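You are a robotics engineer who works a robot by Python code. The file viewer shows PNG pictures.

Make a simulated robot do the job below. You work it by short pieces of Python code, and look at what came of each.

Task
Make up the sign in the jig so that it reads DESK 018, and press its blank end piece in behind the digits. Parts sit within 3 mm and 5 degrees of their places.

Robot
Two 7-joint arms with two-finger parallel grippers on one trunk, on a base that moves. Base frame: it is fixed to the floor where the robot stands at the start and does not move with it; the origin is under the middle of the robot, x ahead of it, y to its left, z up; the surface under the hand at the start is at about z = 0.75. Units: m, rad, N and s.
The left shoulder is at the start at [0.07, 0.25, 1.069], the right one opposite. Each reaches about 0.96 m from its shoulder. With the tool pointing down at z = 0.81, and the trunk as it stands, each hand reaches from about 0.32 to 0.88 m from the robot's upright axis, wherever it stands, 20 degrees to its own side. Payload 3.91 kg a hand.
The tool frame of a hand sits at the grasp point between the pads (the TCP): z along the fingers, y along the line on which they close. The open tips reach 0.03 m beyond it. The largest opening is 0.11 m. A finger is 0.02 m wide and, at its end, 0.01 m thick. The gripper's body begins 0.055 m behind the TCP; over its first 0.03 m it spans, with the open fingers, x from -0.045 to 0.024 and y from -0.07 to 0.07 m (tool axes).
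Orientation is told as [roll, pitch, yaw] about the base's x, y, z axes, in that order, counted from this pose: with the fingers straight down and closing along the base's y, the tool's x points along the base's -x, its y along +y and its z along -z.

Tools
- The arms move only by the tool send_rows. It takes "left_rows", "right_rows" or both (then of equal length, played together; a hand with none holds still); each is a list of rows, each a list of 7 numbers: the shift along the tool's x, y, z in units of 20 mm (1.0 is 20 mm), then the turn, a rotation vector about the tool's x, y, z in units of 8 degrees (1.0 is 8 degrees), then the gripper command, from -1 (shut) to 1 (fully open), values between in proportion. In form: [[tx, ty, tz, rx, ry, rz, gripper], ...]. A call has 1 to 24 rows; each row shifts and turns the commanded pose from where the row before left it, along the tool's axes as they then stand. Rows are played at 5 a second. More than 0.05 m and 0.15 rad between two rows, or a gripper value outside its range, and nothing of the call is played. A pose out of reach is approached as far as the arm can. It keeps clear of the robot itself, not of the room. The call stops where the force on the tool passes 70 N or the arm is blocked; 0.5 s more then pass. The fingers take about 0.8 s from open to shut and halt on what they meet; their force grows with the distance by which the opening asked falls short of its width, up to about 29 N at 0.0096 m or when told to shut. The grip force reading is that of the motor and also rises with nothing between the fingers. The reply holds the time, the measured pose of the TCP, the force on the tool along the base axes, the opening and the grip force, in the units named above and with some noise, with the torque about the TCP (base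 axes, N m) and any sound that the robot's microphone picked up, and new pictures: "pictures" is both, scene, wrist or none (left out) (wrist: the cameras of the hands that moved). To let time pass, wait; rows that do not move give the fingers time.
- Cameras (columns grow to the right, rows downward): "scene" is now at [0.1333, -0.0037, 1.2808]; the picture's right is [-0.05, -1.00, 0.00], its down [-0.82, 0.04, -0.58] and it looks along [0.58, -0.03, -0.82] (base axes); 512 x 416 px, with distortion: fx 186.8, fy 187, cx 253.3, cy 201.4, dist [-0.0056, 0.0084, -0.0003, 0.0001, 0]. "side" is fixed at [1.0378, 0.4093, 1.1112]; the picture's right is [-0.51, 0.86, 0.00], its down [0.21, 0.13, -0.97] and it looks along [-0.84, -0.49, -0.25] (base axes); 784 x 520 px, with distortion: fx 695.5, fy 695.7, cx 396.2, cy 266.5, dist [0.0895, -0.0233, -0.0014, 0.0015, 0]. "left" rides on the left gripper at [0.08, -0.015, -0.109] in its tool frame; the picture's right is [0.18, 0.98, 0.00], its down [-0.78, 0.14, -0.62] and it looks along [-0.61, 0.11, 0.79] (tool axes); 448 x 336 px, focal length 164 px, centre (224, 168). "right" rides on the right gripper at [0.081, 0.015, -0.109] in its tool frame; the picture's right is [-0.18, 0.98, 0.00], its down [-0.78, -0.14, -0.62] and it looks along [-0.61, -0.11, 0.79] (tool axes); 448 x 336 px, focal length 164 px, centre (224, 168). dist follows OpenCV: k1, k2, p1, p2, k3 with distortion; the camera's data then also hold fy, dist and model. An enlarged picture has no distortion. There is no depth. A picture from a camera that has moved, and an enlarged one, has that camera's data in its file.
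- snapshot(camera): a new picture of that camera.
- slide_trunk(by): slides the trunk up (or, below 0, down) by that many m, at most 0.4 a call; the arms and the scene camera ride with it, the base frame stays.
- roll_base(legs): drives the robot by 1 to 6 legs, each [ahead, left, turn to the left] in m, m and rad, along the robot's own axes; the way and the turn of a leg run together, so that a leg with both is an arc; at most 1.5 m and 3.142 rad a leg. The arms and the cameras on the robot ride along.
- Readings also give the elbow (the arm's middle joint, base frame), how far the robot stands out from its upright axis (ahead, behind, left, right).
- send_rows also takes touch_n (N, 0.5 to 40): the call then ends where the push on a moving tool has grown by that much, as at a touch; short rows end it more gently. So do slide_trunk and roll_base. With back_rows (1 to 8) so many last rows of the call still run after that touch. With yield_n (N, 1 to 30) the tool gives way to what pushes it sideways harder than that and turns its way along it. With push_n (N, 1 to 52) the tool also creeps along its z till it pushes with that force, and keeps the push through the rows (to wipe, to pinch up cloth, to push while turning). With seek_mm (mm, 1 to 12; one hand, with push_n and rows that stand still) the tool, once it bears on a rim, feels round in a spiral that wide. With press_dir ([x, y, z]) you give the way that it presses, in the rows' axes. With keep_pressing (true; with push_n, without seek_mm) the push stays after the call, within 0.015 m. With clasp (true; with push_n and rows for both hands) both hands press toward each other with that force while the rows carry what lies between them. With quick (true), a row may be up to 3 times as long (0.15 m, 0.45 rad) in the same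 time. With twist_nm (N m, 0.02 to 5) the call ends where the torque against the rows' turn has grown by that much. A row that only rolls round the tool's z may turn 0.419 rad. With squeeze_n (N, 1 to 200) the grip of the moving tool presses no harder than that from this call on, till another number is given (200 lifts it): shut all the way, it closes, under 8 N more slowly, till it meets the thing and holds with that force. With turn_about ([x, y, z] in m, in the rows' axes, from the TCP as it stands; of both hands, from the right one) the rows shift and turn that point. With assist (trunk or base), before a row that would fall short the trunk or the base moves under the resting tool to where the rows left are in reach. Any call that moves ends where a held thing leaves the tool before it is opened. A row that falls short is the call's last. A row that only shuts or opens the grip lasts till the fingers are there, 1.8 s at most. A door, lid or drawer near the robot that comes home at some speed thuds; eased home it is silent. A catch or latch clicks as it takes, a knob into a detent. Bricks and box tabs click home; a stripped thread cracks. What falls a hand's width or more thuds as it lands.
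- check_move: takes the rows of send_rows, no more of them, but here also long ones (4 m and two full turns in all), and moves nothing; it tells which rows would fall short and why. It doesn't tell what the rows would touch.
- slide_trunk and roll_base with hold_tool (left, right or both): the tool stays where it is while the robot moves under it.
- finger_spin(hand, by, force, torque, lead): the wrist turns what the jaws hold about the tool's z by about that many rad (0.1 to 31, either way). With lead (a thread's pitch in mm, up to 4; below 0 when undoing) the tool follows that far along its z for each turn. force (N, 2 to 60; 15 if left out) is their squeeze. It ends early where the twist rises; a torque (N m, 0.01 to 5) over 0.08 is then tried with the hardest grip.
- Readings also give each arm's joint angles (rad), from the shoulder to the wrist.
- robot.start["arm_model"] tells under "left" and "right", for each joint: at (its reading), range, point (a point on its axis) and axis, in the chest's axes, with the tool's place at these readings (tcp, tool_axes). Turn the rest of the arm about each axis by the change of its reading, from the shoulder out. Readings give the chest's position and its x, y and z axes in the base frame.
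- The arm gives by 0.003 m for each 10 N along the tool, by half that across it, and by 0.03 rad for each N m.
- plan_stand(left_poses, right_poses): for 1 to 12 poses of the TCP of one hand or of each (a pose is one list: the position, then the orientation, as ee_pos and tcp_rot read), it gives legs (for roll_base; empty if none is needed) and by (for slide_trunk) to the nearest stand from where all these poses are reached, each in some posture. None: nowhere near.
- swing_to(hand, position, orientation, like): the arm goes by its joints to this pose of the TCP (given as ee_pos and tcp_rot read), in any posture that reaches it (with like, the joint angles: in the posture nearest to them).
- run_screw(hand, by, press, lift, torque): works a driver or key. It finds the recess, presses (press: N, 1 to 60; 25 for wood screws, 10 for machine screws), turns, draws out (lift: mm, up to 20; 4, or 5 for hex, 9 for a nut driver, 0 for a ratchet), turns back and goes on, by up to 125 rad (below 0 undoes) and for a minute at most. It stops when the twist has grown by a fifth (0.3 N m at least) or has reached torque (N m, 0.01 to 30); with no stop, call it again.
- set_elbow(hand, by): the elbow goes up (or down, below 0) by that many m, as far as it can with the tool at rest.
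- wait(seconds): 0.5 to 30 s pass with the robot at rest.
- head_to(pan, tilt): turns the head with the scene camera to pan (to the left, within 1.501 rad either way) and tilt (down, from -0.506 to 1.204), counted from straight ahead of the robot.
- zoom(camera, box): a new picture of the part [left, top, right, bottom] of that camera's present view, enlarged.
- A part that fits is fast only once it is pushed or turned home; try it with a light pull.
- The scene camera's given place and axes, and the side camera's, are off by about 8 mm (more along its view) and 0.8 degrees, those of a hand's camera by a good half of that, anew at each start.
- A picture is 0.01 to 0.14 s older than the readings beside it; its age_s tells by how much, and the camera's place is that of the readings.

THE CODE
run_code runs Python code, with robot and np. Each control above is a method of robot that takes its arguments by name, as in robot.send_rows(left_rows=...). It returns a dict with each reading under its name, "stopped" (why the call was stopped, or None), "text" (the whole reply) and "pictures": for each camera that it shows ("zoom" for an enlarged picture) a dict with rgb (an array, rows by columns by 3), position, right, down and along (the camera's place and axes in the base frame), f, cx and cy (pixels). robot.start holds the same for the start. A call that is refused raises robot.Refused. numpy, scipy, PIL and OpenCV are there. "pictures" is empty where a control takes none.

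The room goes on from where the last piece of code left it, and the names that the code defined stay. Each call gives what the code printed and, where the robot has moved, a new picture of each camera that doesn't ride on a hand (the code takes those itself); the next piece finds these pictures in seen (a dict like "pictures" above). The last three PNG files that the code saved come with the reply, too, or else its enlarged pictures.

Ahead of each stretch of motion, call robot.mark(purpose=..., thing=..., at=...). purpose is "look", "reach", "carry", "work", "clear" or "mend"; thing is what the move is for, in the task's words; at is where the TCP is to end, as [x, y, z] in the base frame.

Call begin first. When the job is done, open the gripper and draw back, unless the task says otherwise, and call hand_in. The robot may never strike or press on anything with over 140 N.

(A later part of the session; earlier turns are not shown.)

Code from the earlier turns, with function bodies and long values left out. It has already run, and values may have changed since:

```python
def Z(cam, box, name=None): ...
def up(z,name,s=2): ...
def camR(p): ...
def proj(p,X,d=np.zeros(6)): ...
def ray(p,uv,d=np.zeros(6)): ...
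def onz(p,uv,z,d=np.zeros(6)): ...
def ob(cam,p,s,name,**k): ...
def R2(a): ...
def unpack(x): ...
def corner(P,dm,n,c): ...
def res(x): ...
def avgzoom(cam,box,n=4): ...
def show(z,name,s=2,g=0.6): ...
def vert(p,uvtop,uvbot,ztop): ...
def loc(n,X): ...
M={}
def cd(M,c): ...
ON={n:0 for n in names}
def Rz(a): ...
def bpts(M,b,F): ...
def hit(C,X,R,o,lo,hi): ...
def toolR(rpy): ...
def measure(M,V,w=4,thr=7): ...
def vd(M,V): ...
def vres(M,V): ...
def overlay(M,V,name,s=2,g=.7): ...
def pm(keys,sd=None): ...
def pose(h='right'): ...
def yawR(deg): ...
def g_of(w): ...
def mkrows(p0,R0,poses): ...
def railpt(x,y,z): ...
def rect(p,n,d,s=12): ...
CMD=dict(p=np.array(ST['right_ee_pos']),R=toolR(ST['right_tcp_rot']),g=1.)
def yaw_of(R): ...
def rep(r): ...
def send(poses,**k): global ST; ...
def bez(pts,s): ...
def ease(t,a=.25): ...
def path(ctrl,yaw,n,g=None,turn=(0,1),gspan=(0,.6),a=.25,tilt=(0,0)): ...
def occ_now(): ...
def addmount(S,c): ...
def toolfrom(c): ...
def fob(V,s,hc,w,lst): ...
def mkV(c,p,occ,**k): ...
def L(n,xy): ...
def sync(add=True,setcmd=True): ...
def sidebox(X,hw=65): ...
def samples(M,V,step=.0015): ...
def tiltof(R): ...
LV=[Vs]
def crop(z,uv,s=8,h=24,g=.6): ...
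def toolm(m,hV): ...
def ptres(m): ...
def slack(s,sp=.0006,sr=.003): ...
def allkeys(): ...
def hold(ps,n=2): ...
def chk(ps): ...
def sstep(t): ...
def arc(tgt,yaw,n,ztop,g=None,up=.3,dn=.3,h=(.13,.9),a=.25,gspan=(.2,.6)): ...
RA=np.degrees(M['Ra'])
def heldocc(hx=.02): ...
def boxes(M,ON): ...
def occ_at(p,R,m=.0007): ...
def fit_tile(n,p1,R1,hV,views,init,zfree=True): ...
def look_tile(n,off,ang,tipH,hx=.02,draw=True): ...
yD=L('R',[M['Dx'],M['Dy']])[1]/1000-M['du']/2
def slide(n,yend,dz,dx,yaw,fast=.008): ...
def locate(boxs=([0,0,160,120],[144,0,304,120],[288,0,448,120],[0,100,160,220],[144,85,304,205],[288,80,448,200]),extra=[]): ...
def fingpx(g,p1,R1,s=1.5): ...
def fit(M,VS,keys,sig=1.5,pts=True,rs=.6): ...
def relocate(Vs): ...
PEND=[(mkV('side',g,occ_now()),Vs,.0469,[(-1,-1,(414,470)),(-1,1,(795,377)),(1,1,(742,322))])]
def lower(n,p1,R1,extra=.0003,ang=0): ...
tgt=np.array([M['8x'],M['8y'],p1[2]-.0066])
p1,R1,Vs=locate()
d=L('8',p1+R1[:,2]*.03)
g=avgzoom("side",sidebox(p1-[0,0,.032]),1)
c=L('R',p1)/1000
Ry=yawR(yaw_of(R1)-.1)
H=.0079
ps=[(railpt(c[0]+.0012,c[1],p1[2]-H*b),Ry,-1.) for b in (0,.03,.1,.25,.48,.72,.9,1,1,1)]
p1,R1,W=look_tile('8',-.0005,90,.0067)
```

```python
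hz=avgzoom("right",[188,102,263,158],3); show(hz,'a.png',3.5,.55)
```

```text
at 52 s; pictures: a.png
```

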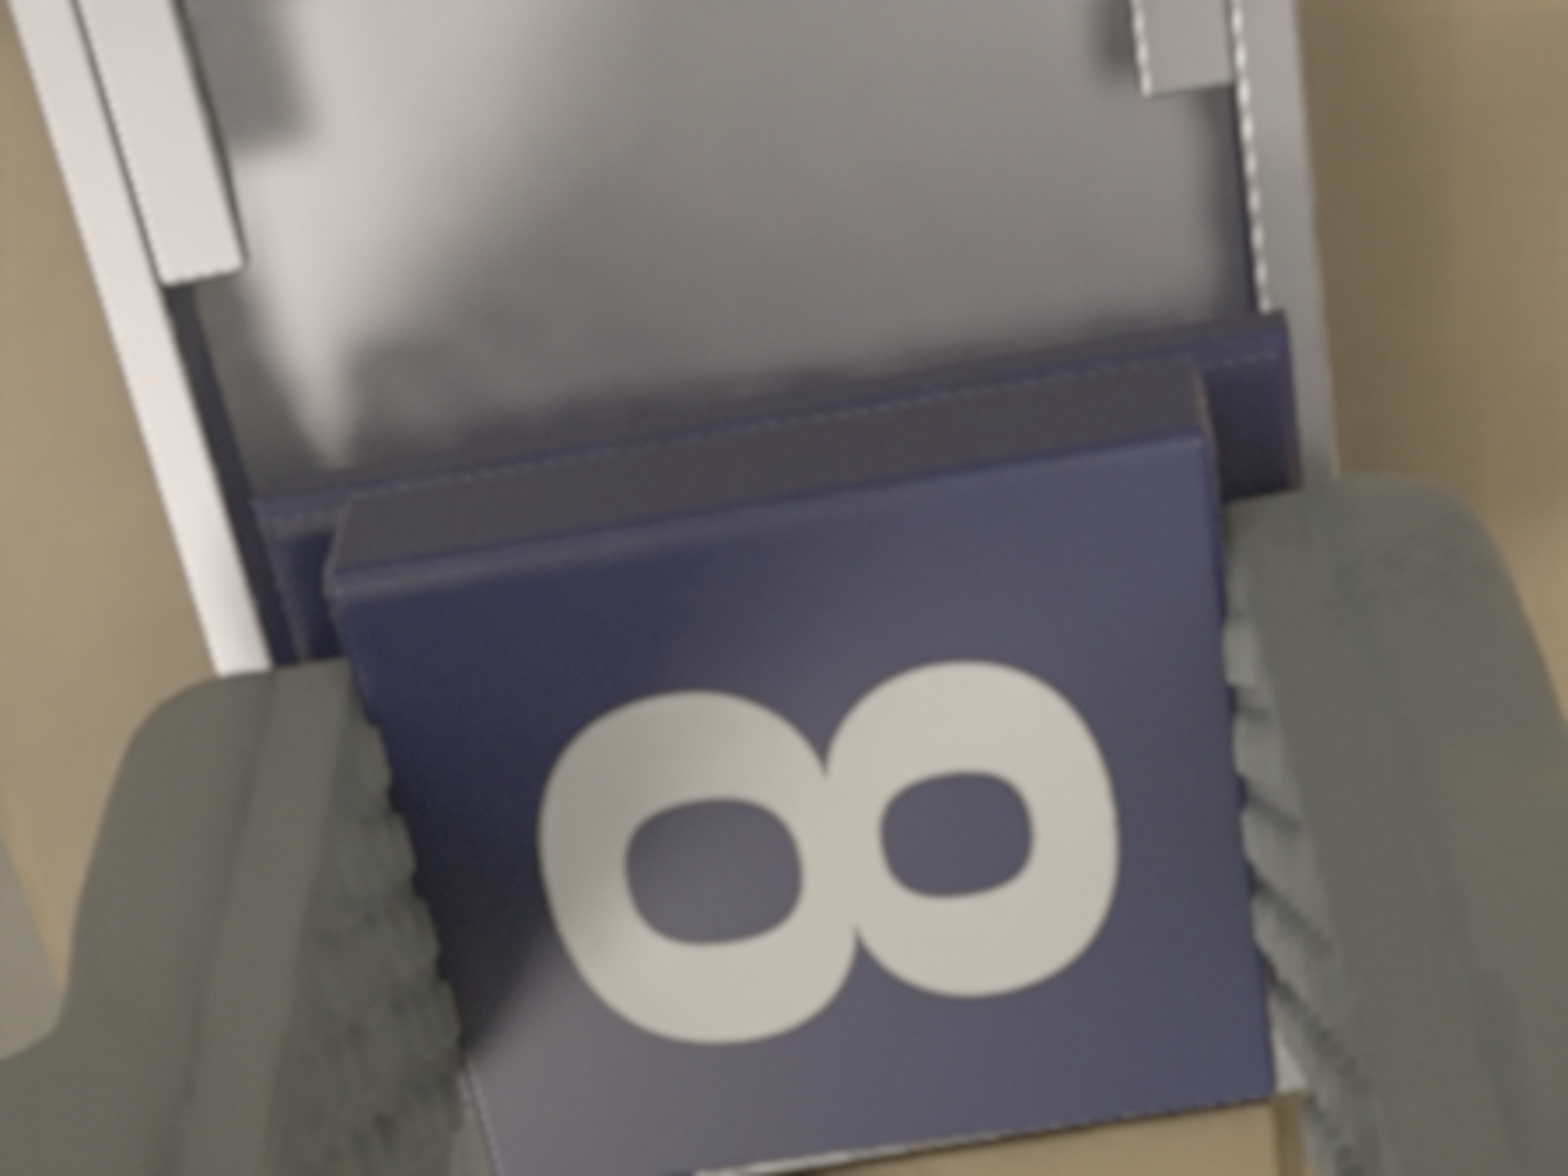

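```python
CMD['p'],CMD['R']=p1.copy(),yawR(yaw_of(R1))
c=L('R',p1)/1000; Ry=CMD['R']
ps=[(railpt(c[0]-a/1000,c[1]+d/1000,p1[2]-b/1000),Ry,-1.) for a,d,b in [(.7,0,0),(1.3,0,.1),(1.7,0,.3),(1.8,0,.7),(1.8,0,1.4),(1.7,.3,2.6),(1.6,.7,4),(1.6,1,5.2),(1.6,1.2,5.9),(1.6,1.2,5.9),(1.6,1.2,5.9)]]
r=send(ps,touch_n=5)
p1,R1,W=look_tile('8',-.0005,90,.0065)
```

```text
t 54.5 stop stopped in row 8 (right hand): the force on the tool changed by as much as was asked; the commanded pose now lies on the row's line, as far along as the tool got pos [0.413, -0.1029, 0.8083] rot [  -0.23    0.06 -105.14] F [-0.1, 0.0, 0.1] T [-0.03, 0.01, 0.01] w 0.0352 gf 17.3
   cmd [ 0.4145 -0.1009  0.8037] err mm [-1.47 -2.01  4.6 ] q [1.417, 0.644, -1.602, 2.232, -1.745, 1.546, 0.284] chest [0.004, 0.0007, 1.063]
   > right joints allow a turn about the tool's z of: [2.793, -3.316]
   > stopped in row 8 (right hand): the force on the tool changed by as much as was asked; the commanded pose now lies on the row's line, as far along as the tool got
tool [ 0.4136 -0.1034  0.8083] yaw -105.12 tilt [0.23 0.1 ] vs cmd mm [ 0.61 -0.47 -0.03] deg [ 0.12 -0.11  0.01] in rail [ -1.38 -72.41]
n,res [(506, 0.47), (118, 0.22), (139, 0.36), (24, 0.17)]
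seen tip [ 0.4128 -0.1019  0.7784] minus read [-0.72  1.3   0.15] tcp-cmd [-0.35  0.96  0.12] yaw -105.00 (-105.12) tilt [-0.01 -0.35] [0.23 0.1 ] tip in rail [ -2.49 -71.23] over board 14.11
8 in rail [ -1.6  -72.44] ang 2.07 z over floor 6.00 [(94, 0.76), (108, 0.26)]
at 55 s; pictures: scene, side, a.png, b.png
```

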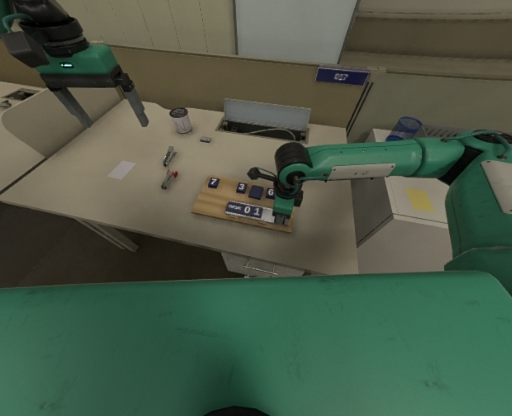

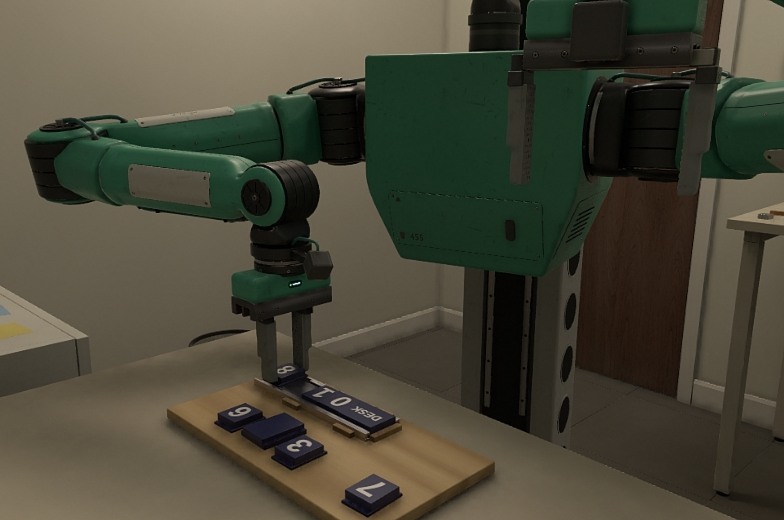

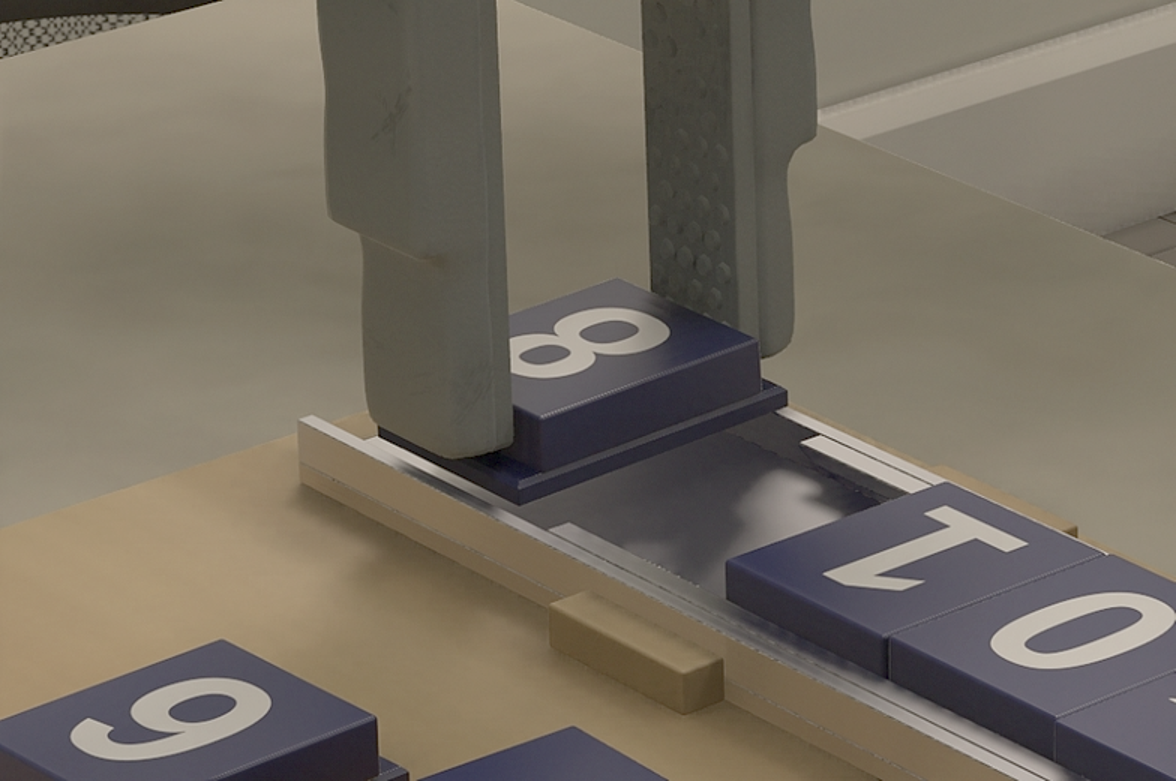

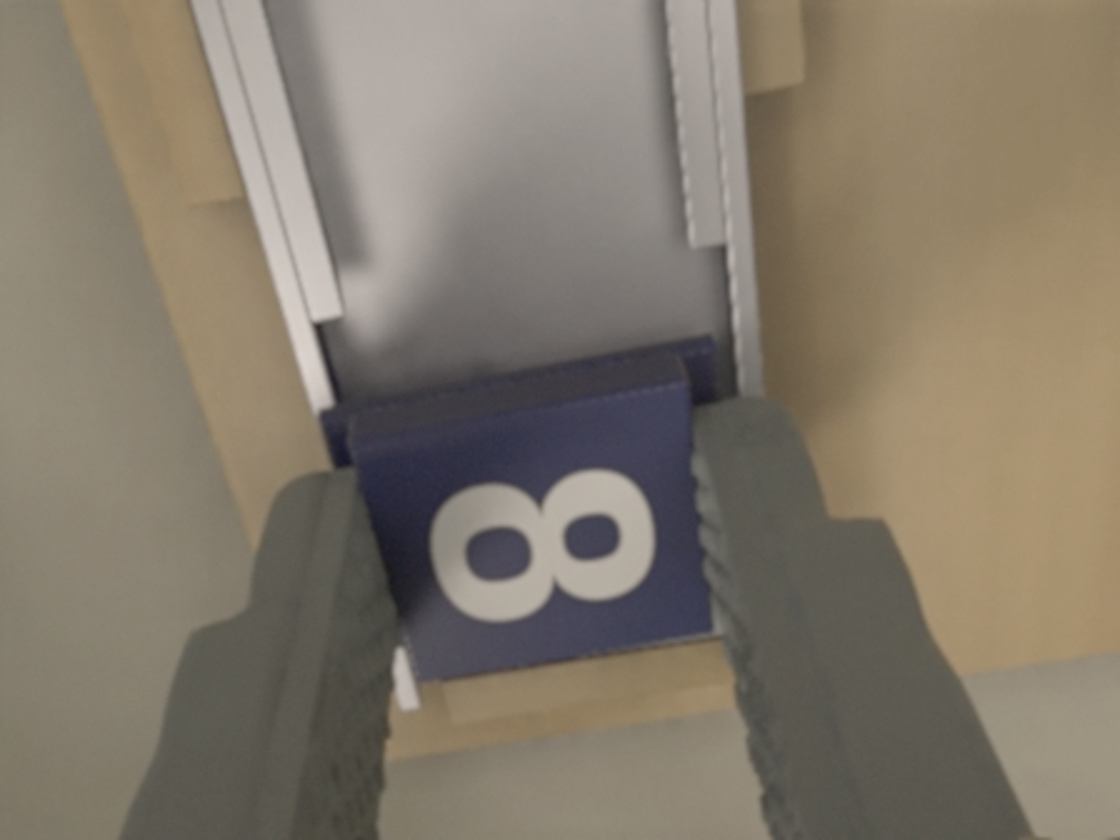

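```python
CMD['p'],CMD['R']=p1.copy(),yawR(yaw_of(R1))
c=L('R',p1)/1000; Ry=CMD['R']
ps=[(railpt(c[0]+a/1000,c[1],p1[2]),Ry,-1.) for a in (0,.15,.35,.55,.75,.95,1.15,1.35,1.5,1.6,1.6,1.6)]
robot.mark(purpose="mend",thing="digit tile 8",at=[float(v) for v in ps[-1][0]-[0,0,.005]])
r=send(ps,push_n=2.5)
p1,R1,W=look_tile('8',-.0008,90,.0057)
```

```text
t 57.1 stop None pos [0.4144, -0.1036, 0.8075] rot [  -0.29    0.06 -105.14] F [0.5, 0.1, 2.3] T [-0.03, 0.06, 0.0] w 0.0352 gf 18.0
   cmd [ 0.4142 -0.1024  0.8084] err mm [ 0.2  -1.25 -0.92] q [1.415, 0.644, -1.602, 2.227, -1.744, 1.545, 0.279] chest [0.0038, 0.0007, 1.063]
   > right joints allow a turn about the tool's z of: [2.793, -3.316]
tool [ 0.4151 -0.1038  0.8081] yaw -105.16 tilt [0.22 0.29] vs cmd mm [ 0.86 -1.4  -0.35] deg [ 0.22  0.29 -0.16] in rail [  0.12 -72.41]
n,res [(475, 0.43), (117, 0.24), (139, 0.36), (25, 0.21)]
seen tip [ 0.414  -0.1021  0.7778] minus read [-0.9   1.54 -0.28] tcp-cmd [-0.28  0.3  -0.63] yaw -105.09 (-105.16) tilt [-0.09 -0.18] [0.22 0.29] tip in rail [ -1.32 -71.08] over board 13.48
8 in rail [ -0.69 -71.74] ang 0.30 z over floor 5.55 [(108, 0.44), (70, 0.89)]
at 57 s; pictures: scene, side, a.png, b.png
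```

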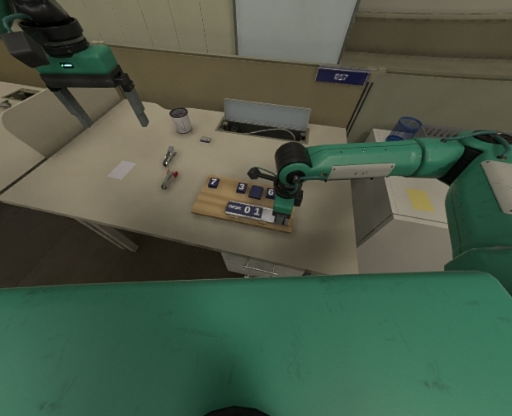

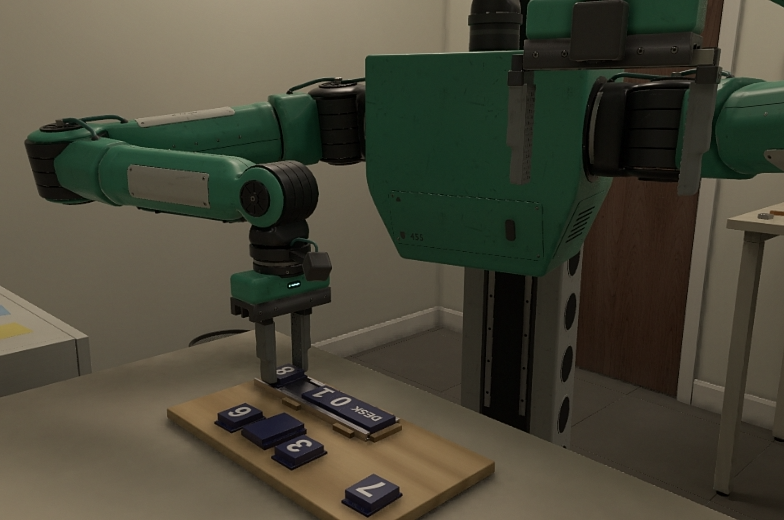

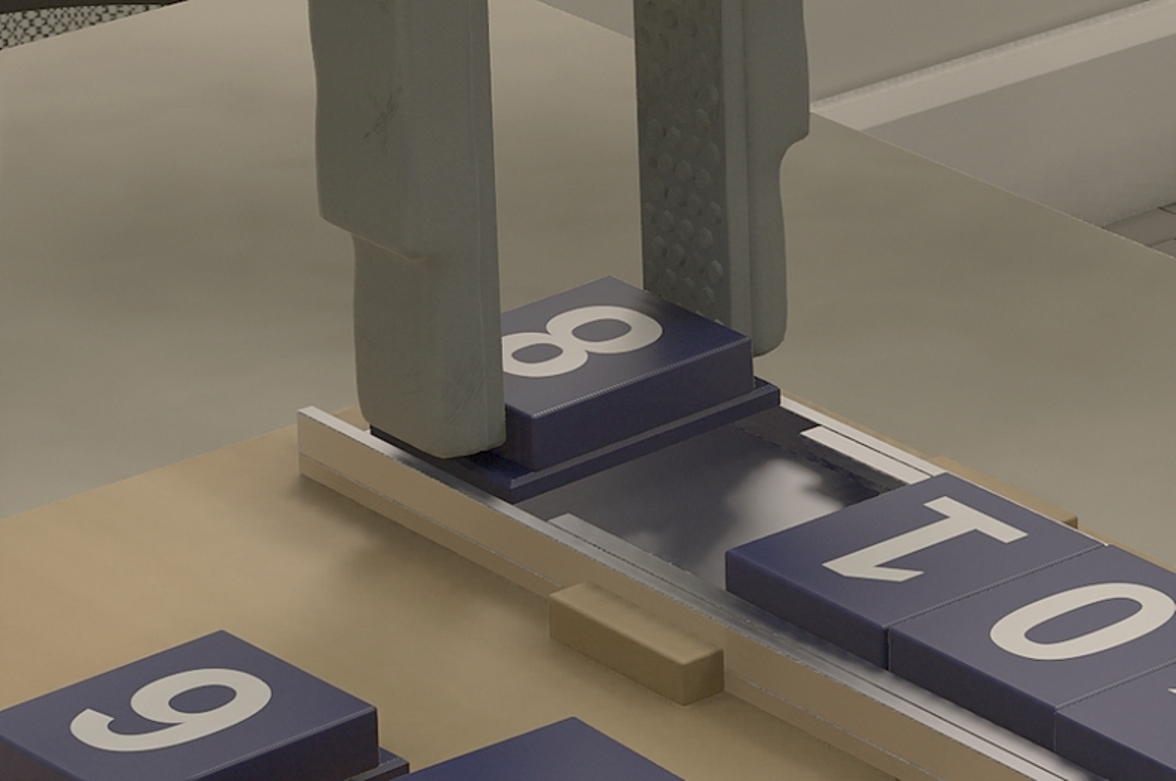

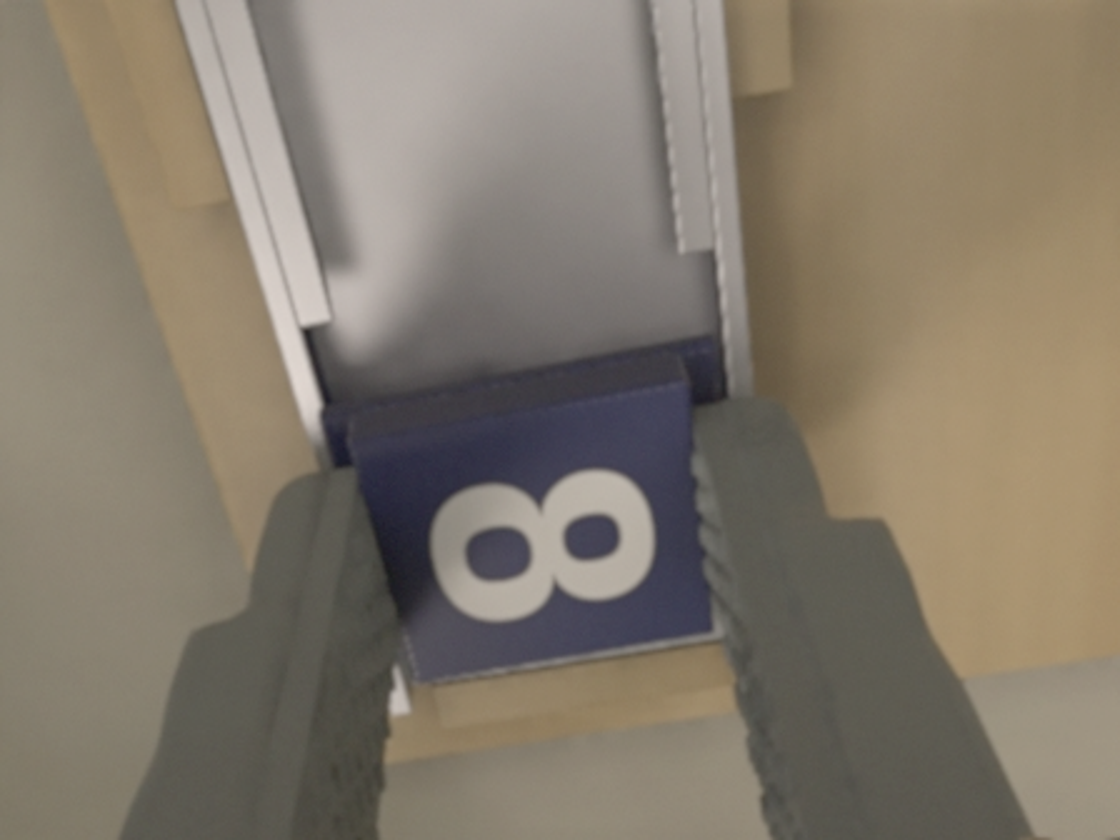

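```python
CMD['p'],CMD['R']=p1.copy(),yawR(yaw_of(R1))
c=L('R',p1)/1000; Ry=CMD['R']
ps=[(railpt(c[0]+a/1000,c[1],p1[2]),Ry,-1.) for a in (.2,.4,.6,.8,.95,1.05,1.05,1.05,1.05,1.05)]
r=send(ps,push_n=2.5)
p1,R1,W=look_tile('8',-.0008,90,.0057)
```

```text
t 59.4 stop None pos [0.4158, -0.1033, 0.8019] rot [  -0.11    0.11 -105.14] F [-0.3, 0.2, 3.9] T [0.04, -0.03, 0.02] w 0.0352 gf 17.3
   cmd [ 0.4149 -0.1023  0.8078] err mm [ 0.87 -0.98 -5.89] q [1.408, 0.646, -1.607, 2.222, -1.759, 1.539, 0.274] chest [0.0037, 0.0008, 1.0631]
   > right joints allow a turn about the tool's z of: [2.793, -3.316]
tool [ 0.4149 -0.1033  0.8035] yaw -105.02 tilt [0.2  0.08] vs cmd mm [-0.03 -0.95 -4.32] deg [0.2  0.08 0.07] in rail [ -0.15 -71.98]
n,res [(1, 0.01), (459, 0.38), (117, 0.35), (148, 0.42), (30, 0.31)]
seen tip [ 0.4154 -0.102   0.7732] minus read [ 0.57  1.14 -0.32] tcp-cmd [ 0.3   0.32 -4.64] yaw -105.18 (-105.02) tilt [-0.06 -0.38] [0.2  0.08] tip in rail [  0.04 -70.65] over board 8.84
8 in rail [  0.7  -71.47] ang 0.30 z over floor 1.03 [(148, 0.28), (50, 0.32)]
at 59 s; pictures: scene, side, a.png, b.png
```

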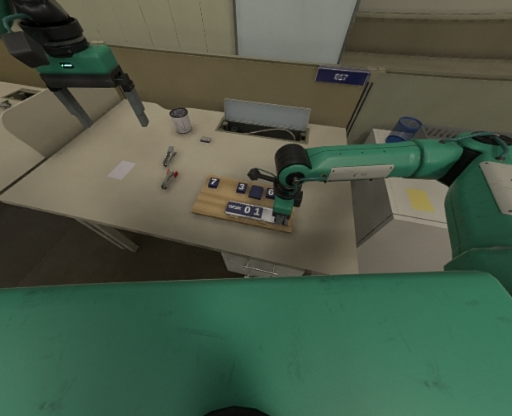

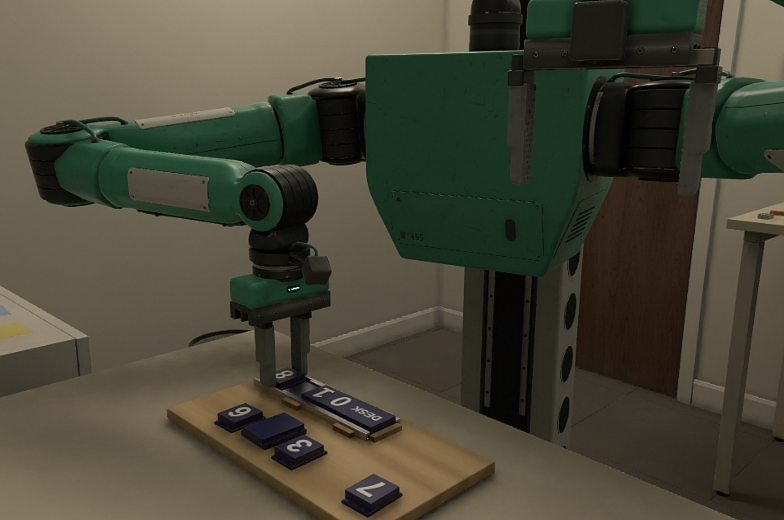

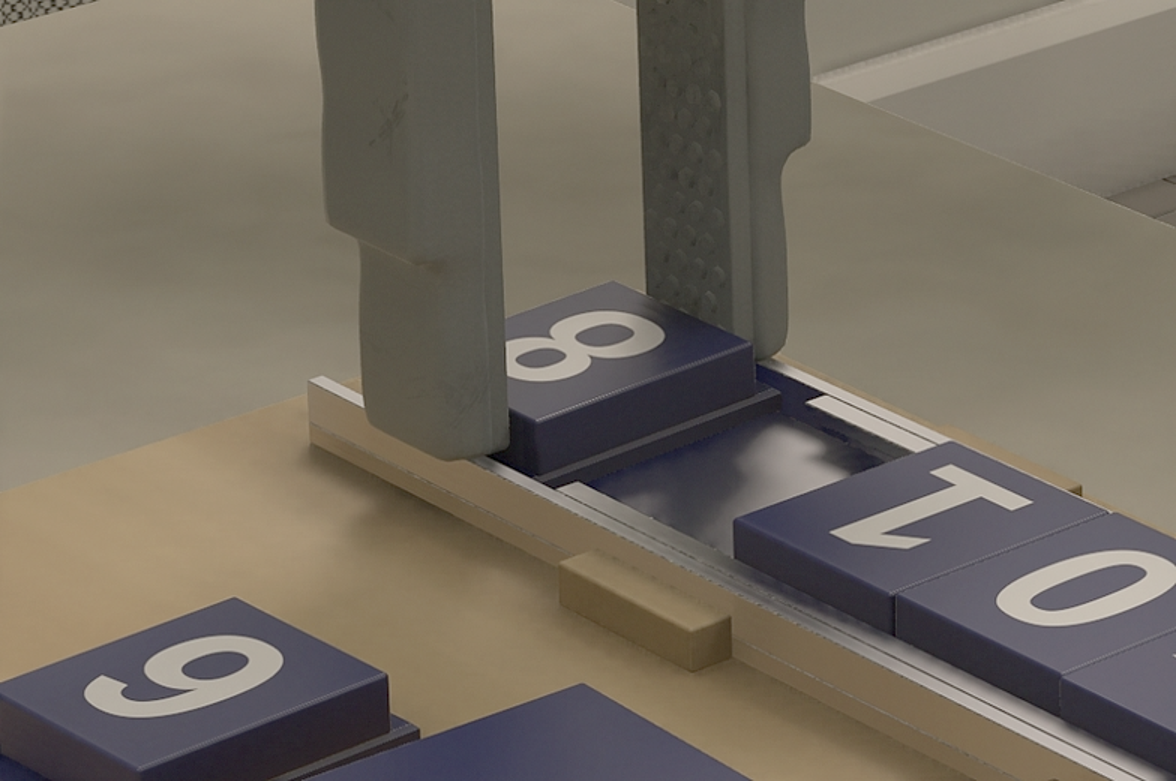

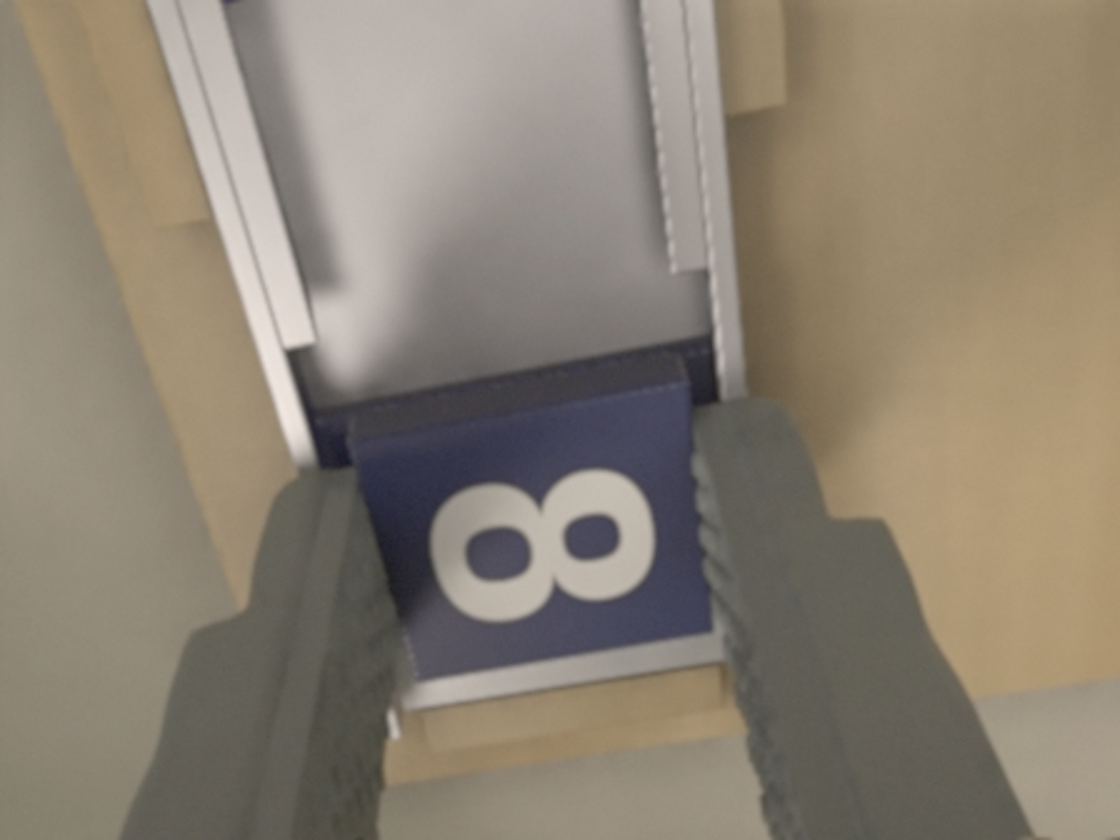

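```python
CMD['p'],CMD['R']=p1.copy(),yawR(yaw_of(R1))
c=L('R',p1)/1000; Ry=CMD['R']; q=railpt(c[0]-.0004,c[1],p1[2]+.001); g39=g_of(.039)
r=send([(p1,Ry,g39),(p1,Ry,g39),(q,Ry,g39),(q,Ry,g39),(q,Ry,-1.)],squeeze_n=20)
p1,R1,W=look_tile('8',-.0008,90,.0065)
```

```text
t 61.5 stop None pos [0.4157, -0.1029, 0.8022] rot [  -0.11   -0.06 -105.14] F [-0.2, -0.9, 1.2] T [-0.01, -0.05, 0.02] w 0.0352 gf 18.5
   cmd [ 0.4148 -0.1019  0.8042] err mm [ 0.86 -1.   -1.95] q [1.408, 0.642, -1.607, 2.222, -1.756, 1.543, 0.278] chest [0.0039, 0.0007, 1.063]
   > right joints allow a turn about the tool's z of: [2.793, -3.316]
tool [ 0.4163 -0.1026  0.8031] yaw -105.02 tilt [0.07 0.1 ] vs cmd mm [ 1.5  -0.73 -1.05] deg [0.07 0.1  0.16] in rail [  1.07 -70.99]
n,res [(2, 0.14), (457, 0.37), (122, 0.28), (151, 0.4), (30, 0.31)]
seen tip [ 0.4153 -0.1016  0.7734] minus read [-0.99  0.99  0.32] tcp-cmd [ 0.3   0.42 -0.73] yaw -105.32 (-105.02) tilt [-0.24 -0.3 ] [0.07 0.1 ] tip in rail [ -0.2  -70.26] over board 9.11
8 in rail [  0.79 -71.21] ang -0.30 z over floor 0.14 [(147, 0.25), (70, 0.49)]
at 61 s; pictures: scene, side, a.png, b.png
```

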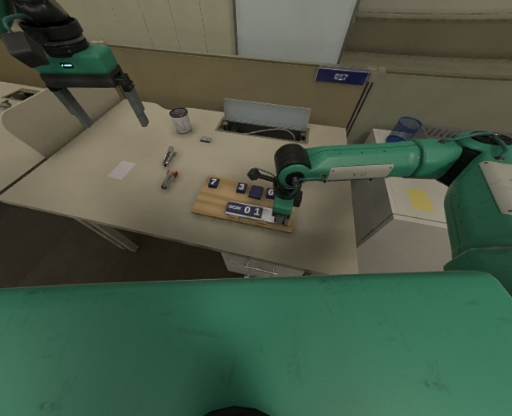

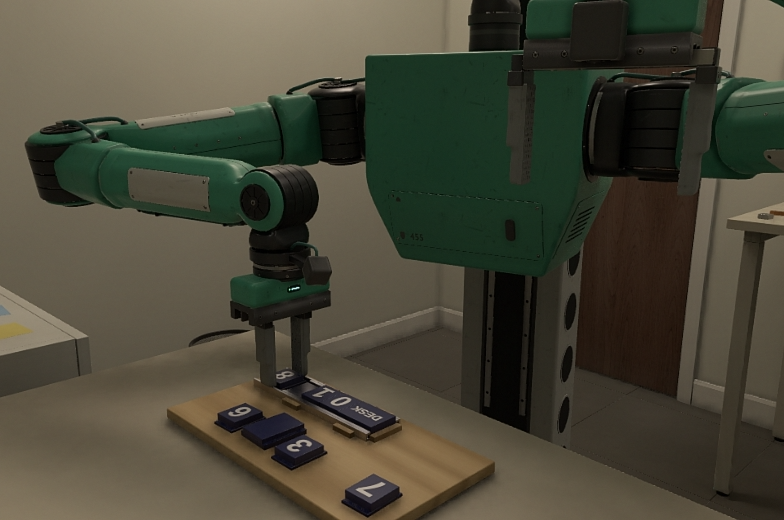

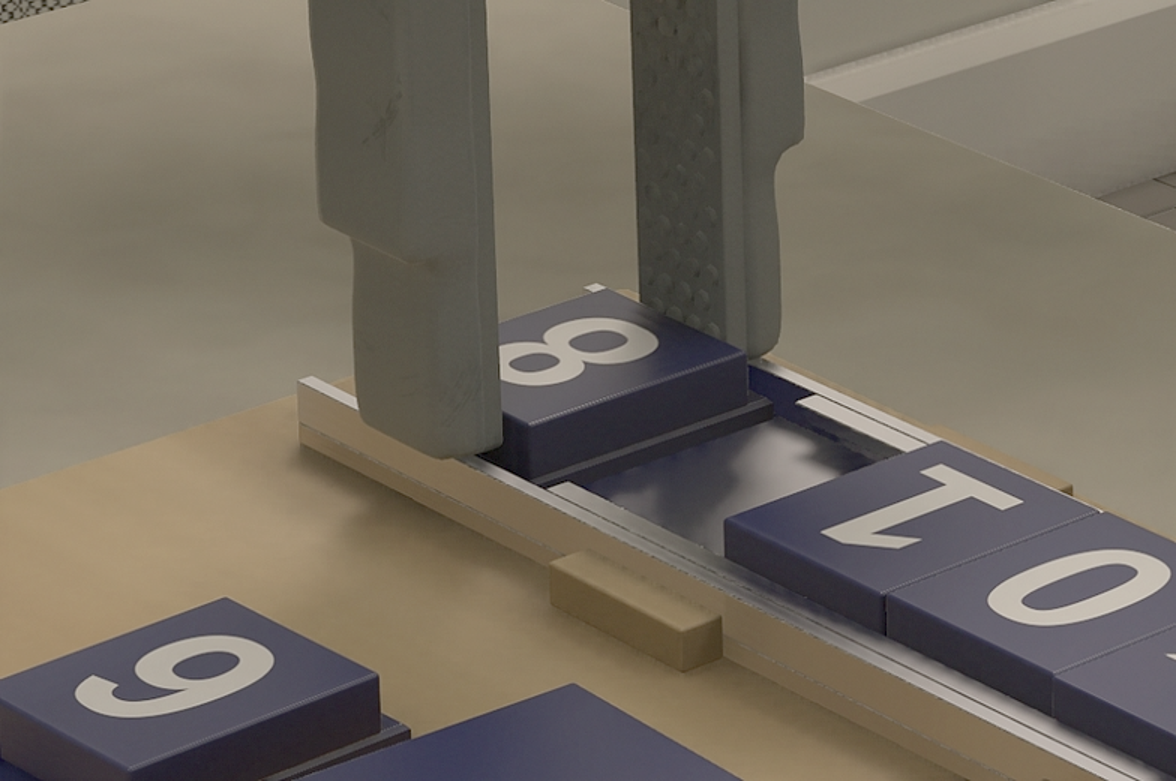

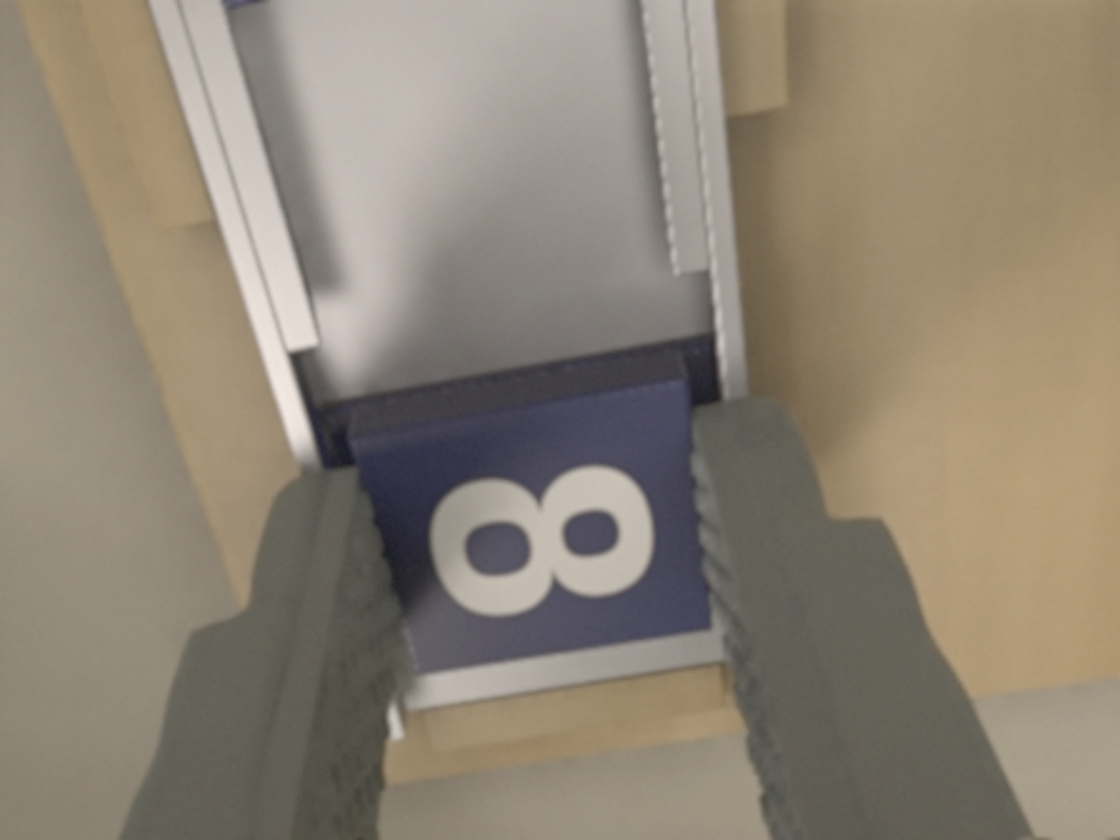

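```python
CMD['p'],CMD['R']=p1.copy(),yawR(yaw_of(R1))
ps=slide('8',yD-2.5*M['fu']+.0011,0,-.0005,yaw_of(R1)+.2,fast=.005); print(len(ps))
robot.mark(purpose="work",thing="digit tile 8",at=[float(v) for v in ps[-1][0]])
r=send(ps,touch_n=8)
p1,R1,W=look_tile('8',-.0008,90,.0062)
```

```text
16
t 64.8 stop None pos [0.4249, -0.0638, 0.803] rot [  -0.06   -0.06 -105.14] F [0.4, -2.0, 3.0] T [-0.02, -0.06, 0.01] w 0.0352 gf 18.4
   cmd [ 0.4255 -0.0609  0.8034] err mm [-0.59 -2.9  -0.42] q [1.407, 0.527, -1.599, 2.143, -1.751, 1.555, 0.314] chest [0.0039, 0.0006, 1.063]
   > right joints allow a turn about the tool's z of: [2.793, -3.316]
tool [ 0.4247 -0.0635  0.8023] yaw -105.09 tilt [-0.02  0.14] vs cmd mm [-0.82 -2.58 -1.14] deg [-0.02  0.14  0.02] in rail [ -1.01 -31.01]
n,res [(503, 0.36), (152, 0.23), (186, 0.37), (116, 0.36)]
seen tip [ 0.4255 -0.0622  0.7731] minus read [0.94 1.25 0.82] tcp-cmd [ 0.01 -1.24 -0.32] yaw -105.15 (-105.09) tilt [-0.2  -0.09] [-0.02  0.14] tip in rail [ -0.49 -29.6 ] over board 8.79
8 in rail [  0.54 -29.85] ang -0.05 z over floor 0.58 [(93, 0.15), (43, 0.2)]
at 65 s; pictures: scene, side, a.png, b.png
```

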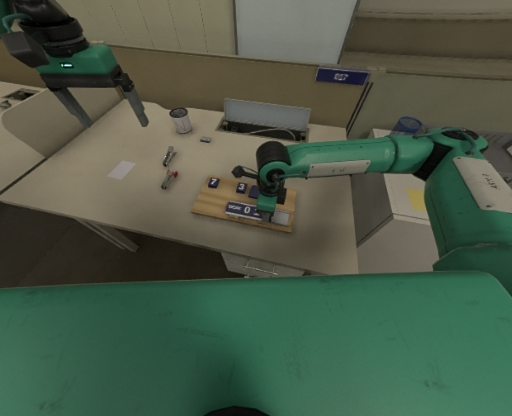

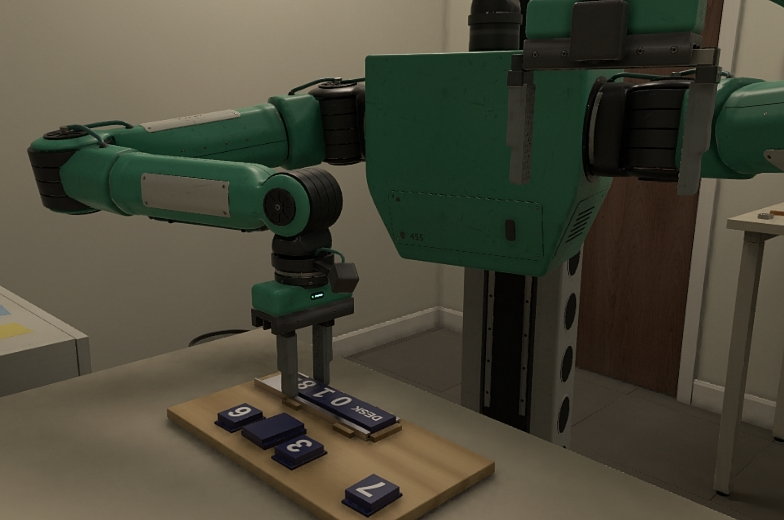

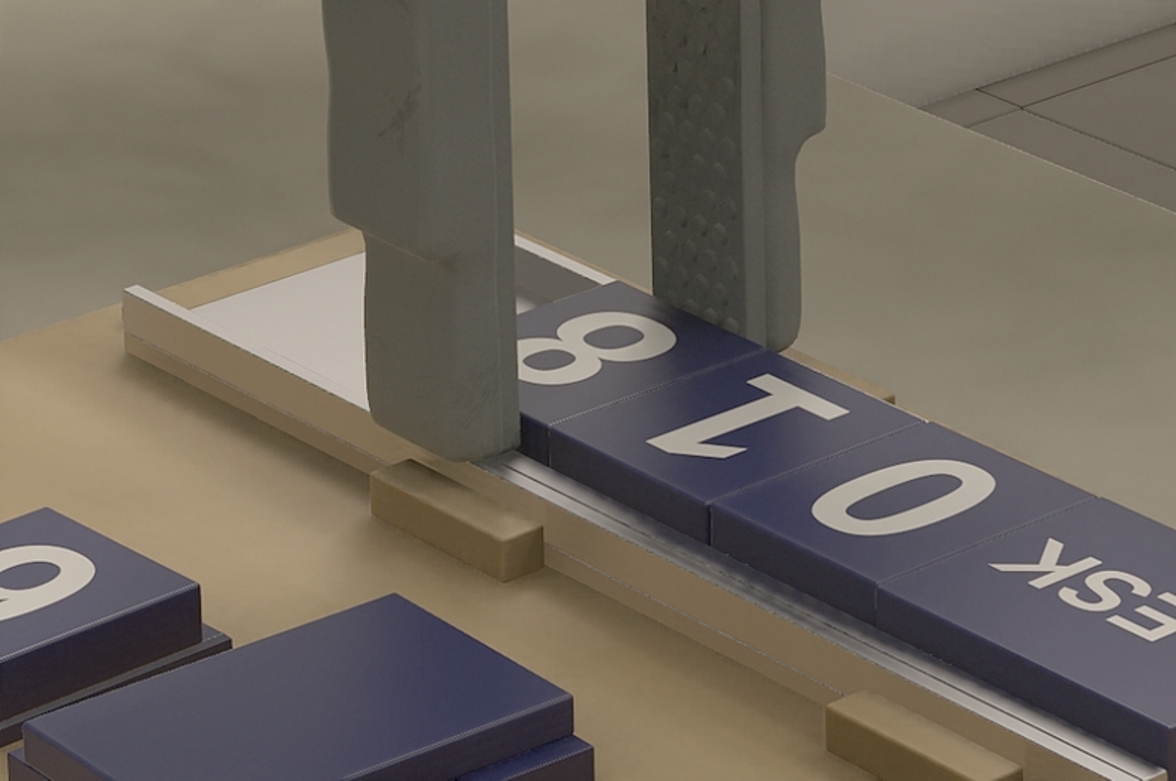

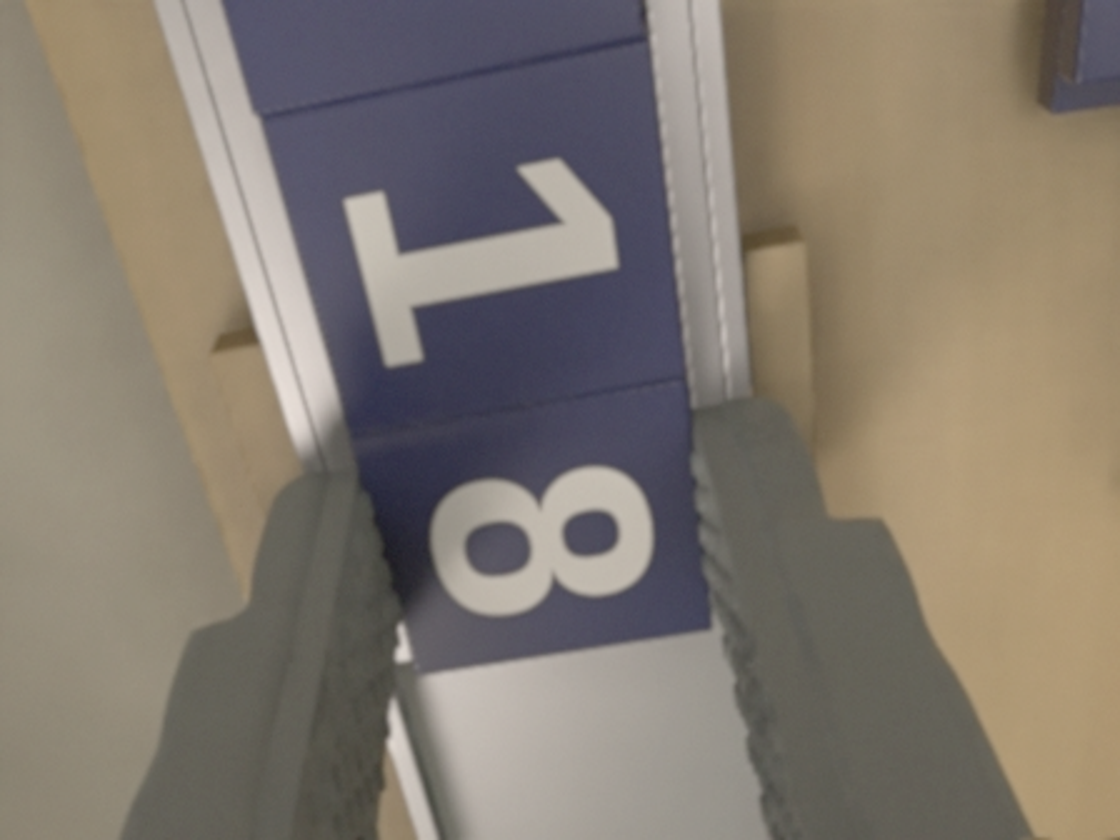

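```python
q=CMD['p'].copy(); Ry=CMD['R']; q=q+[0,0,.0005]; gb=g_of(.041)
robot.mark(purpose="clear",thing="digit tile 8",at=[float(v) for v in q])
r=send([(q,Ry,gb),(q,Ry,gb),(q,Ry,gb)])
assert r['right_grip_width']>.039
tgt=np.array([M['Bx'],M['By'],M['zb']+.011+.03+.005])
robot.mark(purpose="reach",thing="blank end piece",at=[float(v) for v in tgt-[0,0,.009]])
ps=hold(arc(tgt,np.degrees(M['Ba']),18,.828,up=.25,dn=.35,h=(.11,.92)),2); chk(ps)
t=robot.check_move(right_rows=mkrows(CMD['p'],CMD['R'],ps))['text']; print(t); assert 'every row' in t
r=send(ps)
ON['8']=1; q=railpt(.0003,yD-2.5*M['fu'],0); M.update({'8rx':q[0],'8ry':q[1],'8ra':M['Ra'],'8rz':0.})
c=sync(setcmd=False); p1,R1,Vs=locate(); LV.append(Vs); print(L('B',p1+R1[:,2]*.03))
g=avgzoom("side",sidebox(p1-[0,0,.032]),1); show(g,'a.png',1.5); fingpx(g,p1,R1)
hz=avgzoom("right",[168,88,283,174],2); show(hz,'b.png',3,.55)
gr=avgzoom("scene",[218,180,298,245],1); show(gr,'c.png',2)
```

```text
t 65.8 stop None pos [0.4265, -0.0619, 0.8034] rot [  -0.17    0.06 -105.14] F [-0.4, -0.5, 1.8] T [-0.04, -0.04, -0.01] w 0.0409 gf 0.1
   cmd [ 0.4255 -0.0609  0.8039] err mm [ 1.01 -1.   -0.52] q [1.405, 0.525, -1.599, 2.142, -1.751, 1.553, 0.312] chest [0.0038, 0.0009, 1.063]
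   > right joints allow a turn about the tool's z of: [2.793, -3.316]
rows 20 max step 0.0090911499651869 0.1404917069483749
   [0. 0. 3.] [-93.5 -27.6  -3.4] -105.1 -0.25
   [ 0.  0. 10.] [-93.5 -27.6   3.7] -105.1 -0.25
   [ 1.2  0.4 17.8] [-92.3 -27.2  11.4] -104.0 -0.25
   [ 4.8  1.4 23.3] [-88.7 -26.2  16.9] -100.6 -0.25
   [10.7  3.2 24.1] [-82.8 -24.4  17.7] -95.0 -0.25
   [85.8 25.3 18.7] [-7.7 -2.3 12.3] -24.3 -0.25
   [90.6 26.7 14.6] [-2.9 -0.8  8.2] -19.8 -0.25
   [93.1 27.5 10.6] [-0.4 -0.1  4.2] -17.4 -0.25
   [93.5 27.6  7.6] [0.  0.  1.2] -17.1 -0.25
   [93.5 27.6  6.4] [0. 0. 0.] -17.1 -0.25
   [93.5 27.6  6.4] [0. 0. 0.] -17.1 -0.25
   [93.5 27.6  6.4] [0. 0. 0.] -17.1 -0.25
every row is in reach
t 69.9 stop None pos [0.5196, -0.0363, 0.8097] rot [  0.06   0.23 -17.02] F [1.1, 0.3, -0.4] T [0.0, 0.01, 0.02] w 0.0409 gf 0.0
   cmd [ 0.519  -0.0333  0.8103] err mm [ 0.63 -2.97 -0.61] q [1.477, 0.429, -1.618, 1.841, -1.676, 1.506, -1.428] chest [0.0043, 0.001, 1.0627]
   > right joints allow a turn about the tool's z of: [4.538, -1.571]
tool [ 0.5196 -0.0349  0.8096] yaw -17.09 tilt [0.16 0.25] vs cmd mm [ 0.61 -1.55 -0.67] deg [0.16 0.25 0.01] in rail [83.29 21.15]
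n,res [(375, 0.7), (524, 0.31), (165, 0.47), (153, 0.2), (110, 0.31)]
seen tip [ 0.5195 -0.0354  0.7804] minus read [ 0.07 -0.58  0.71] tcp-cmd [ 0.63 -2.07  0.05] yaw -17.18 (-17.09) tilt [0.04 0.14] [0.16 0.25] tip in rail [83.36 20.66] over board 16.05
[ 1.133  -1.7991]
[array([412.1, 353.7]), array([612.9, 479.2]), array([553. , 305.1]), array([756.2, 426.3])]
at 70 s; pictures: scene, side, a.png, b.png, c.png
```

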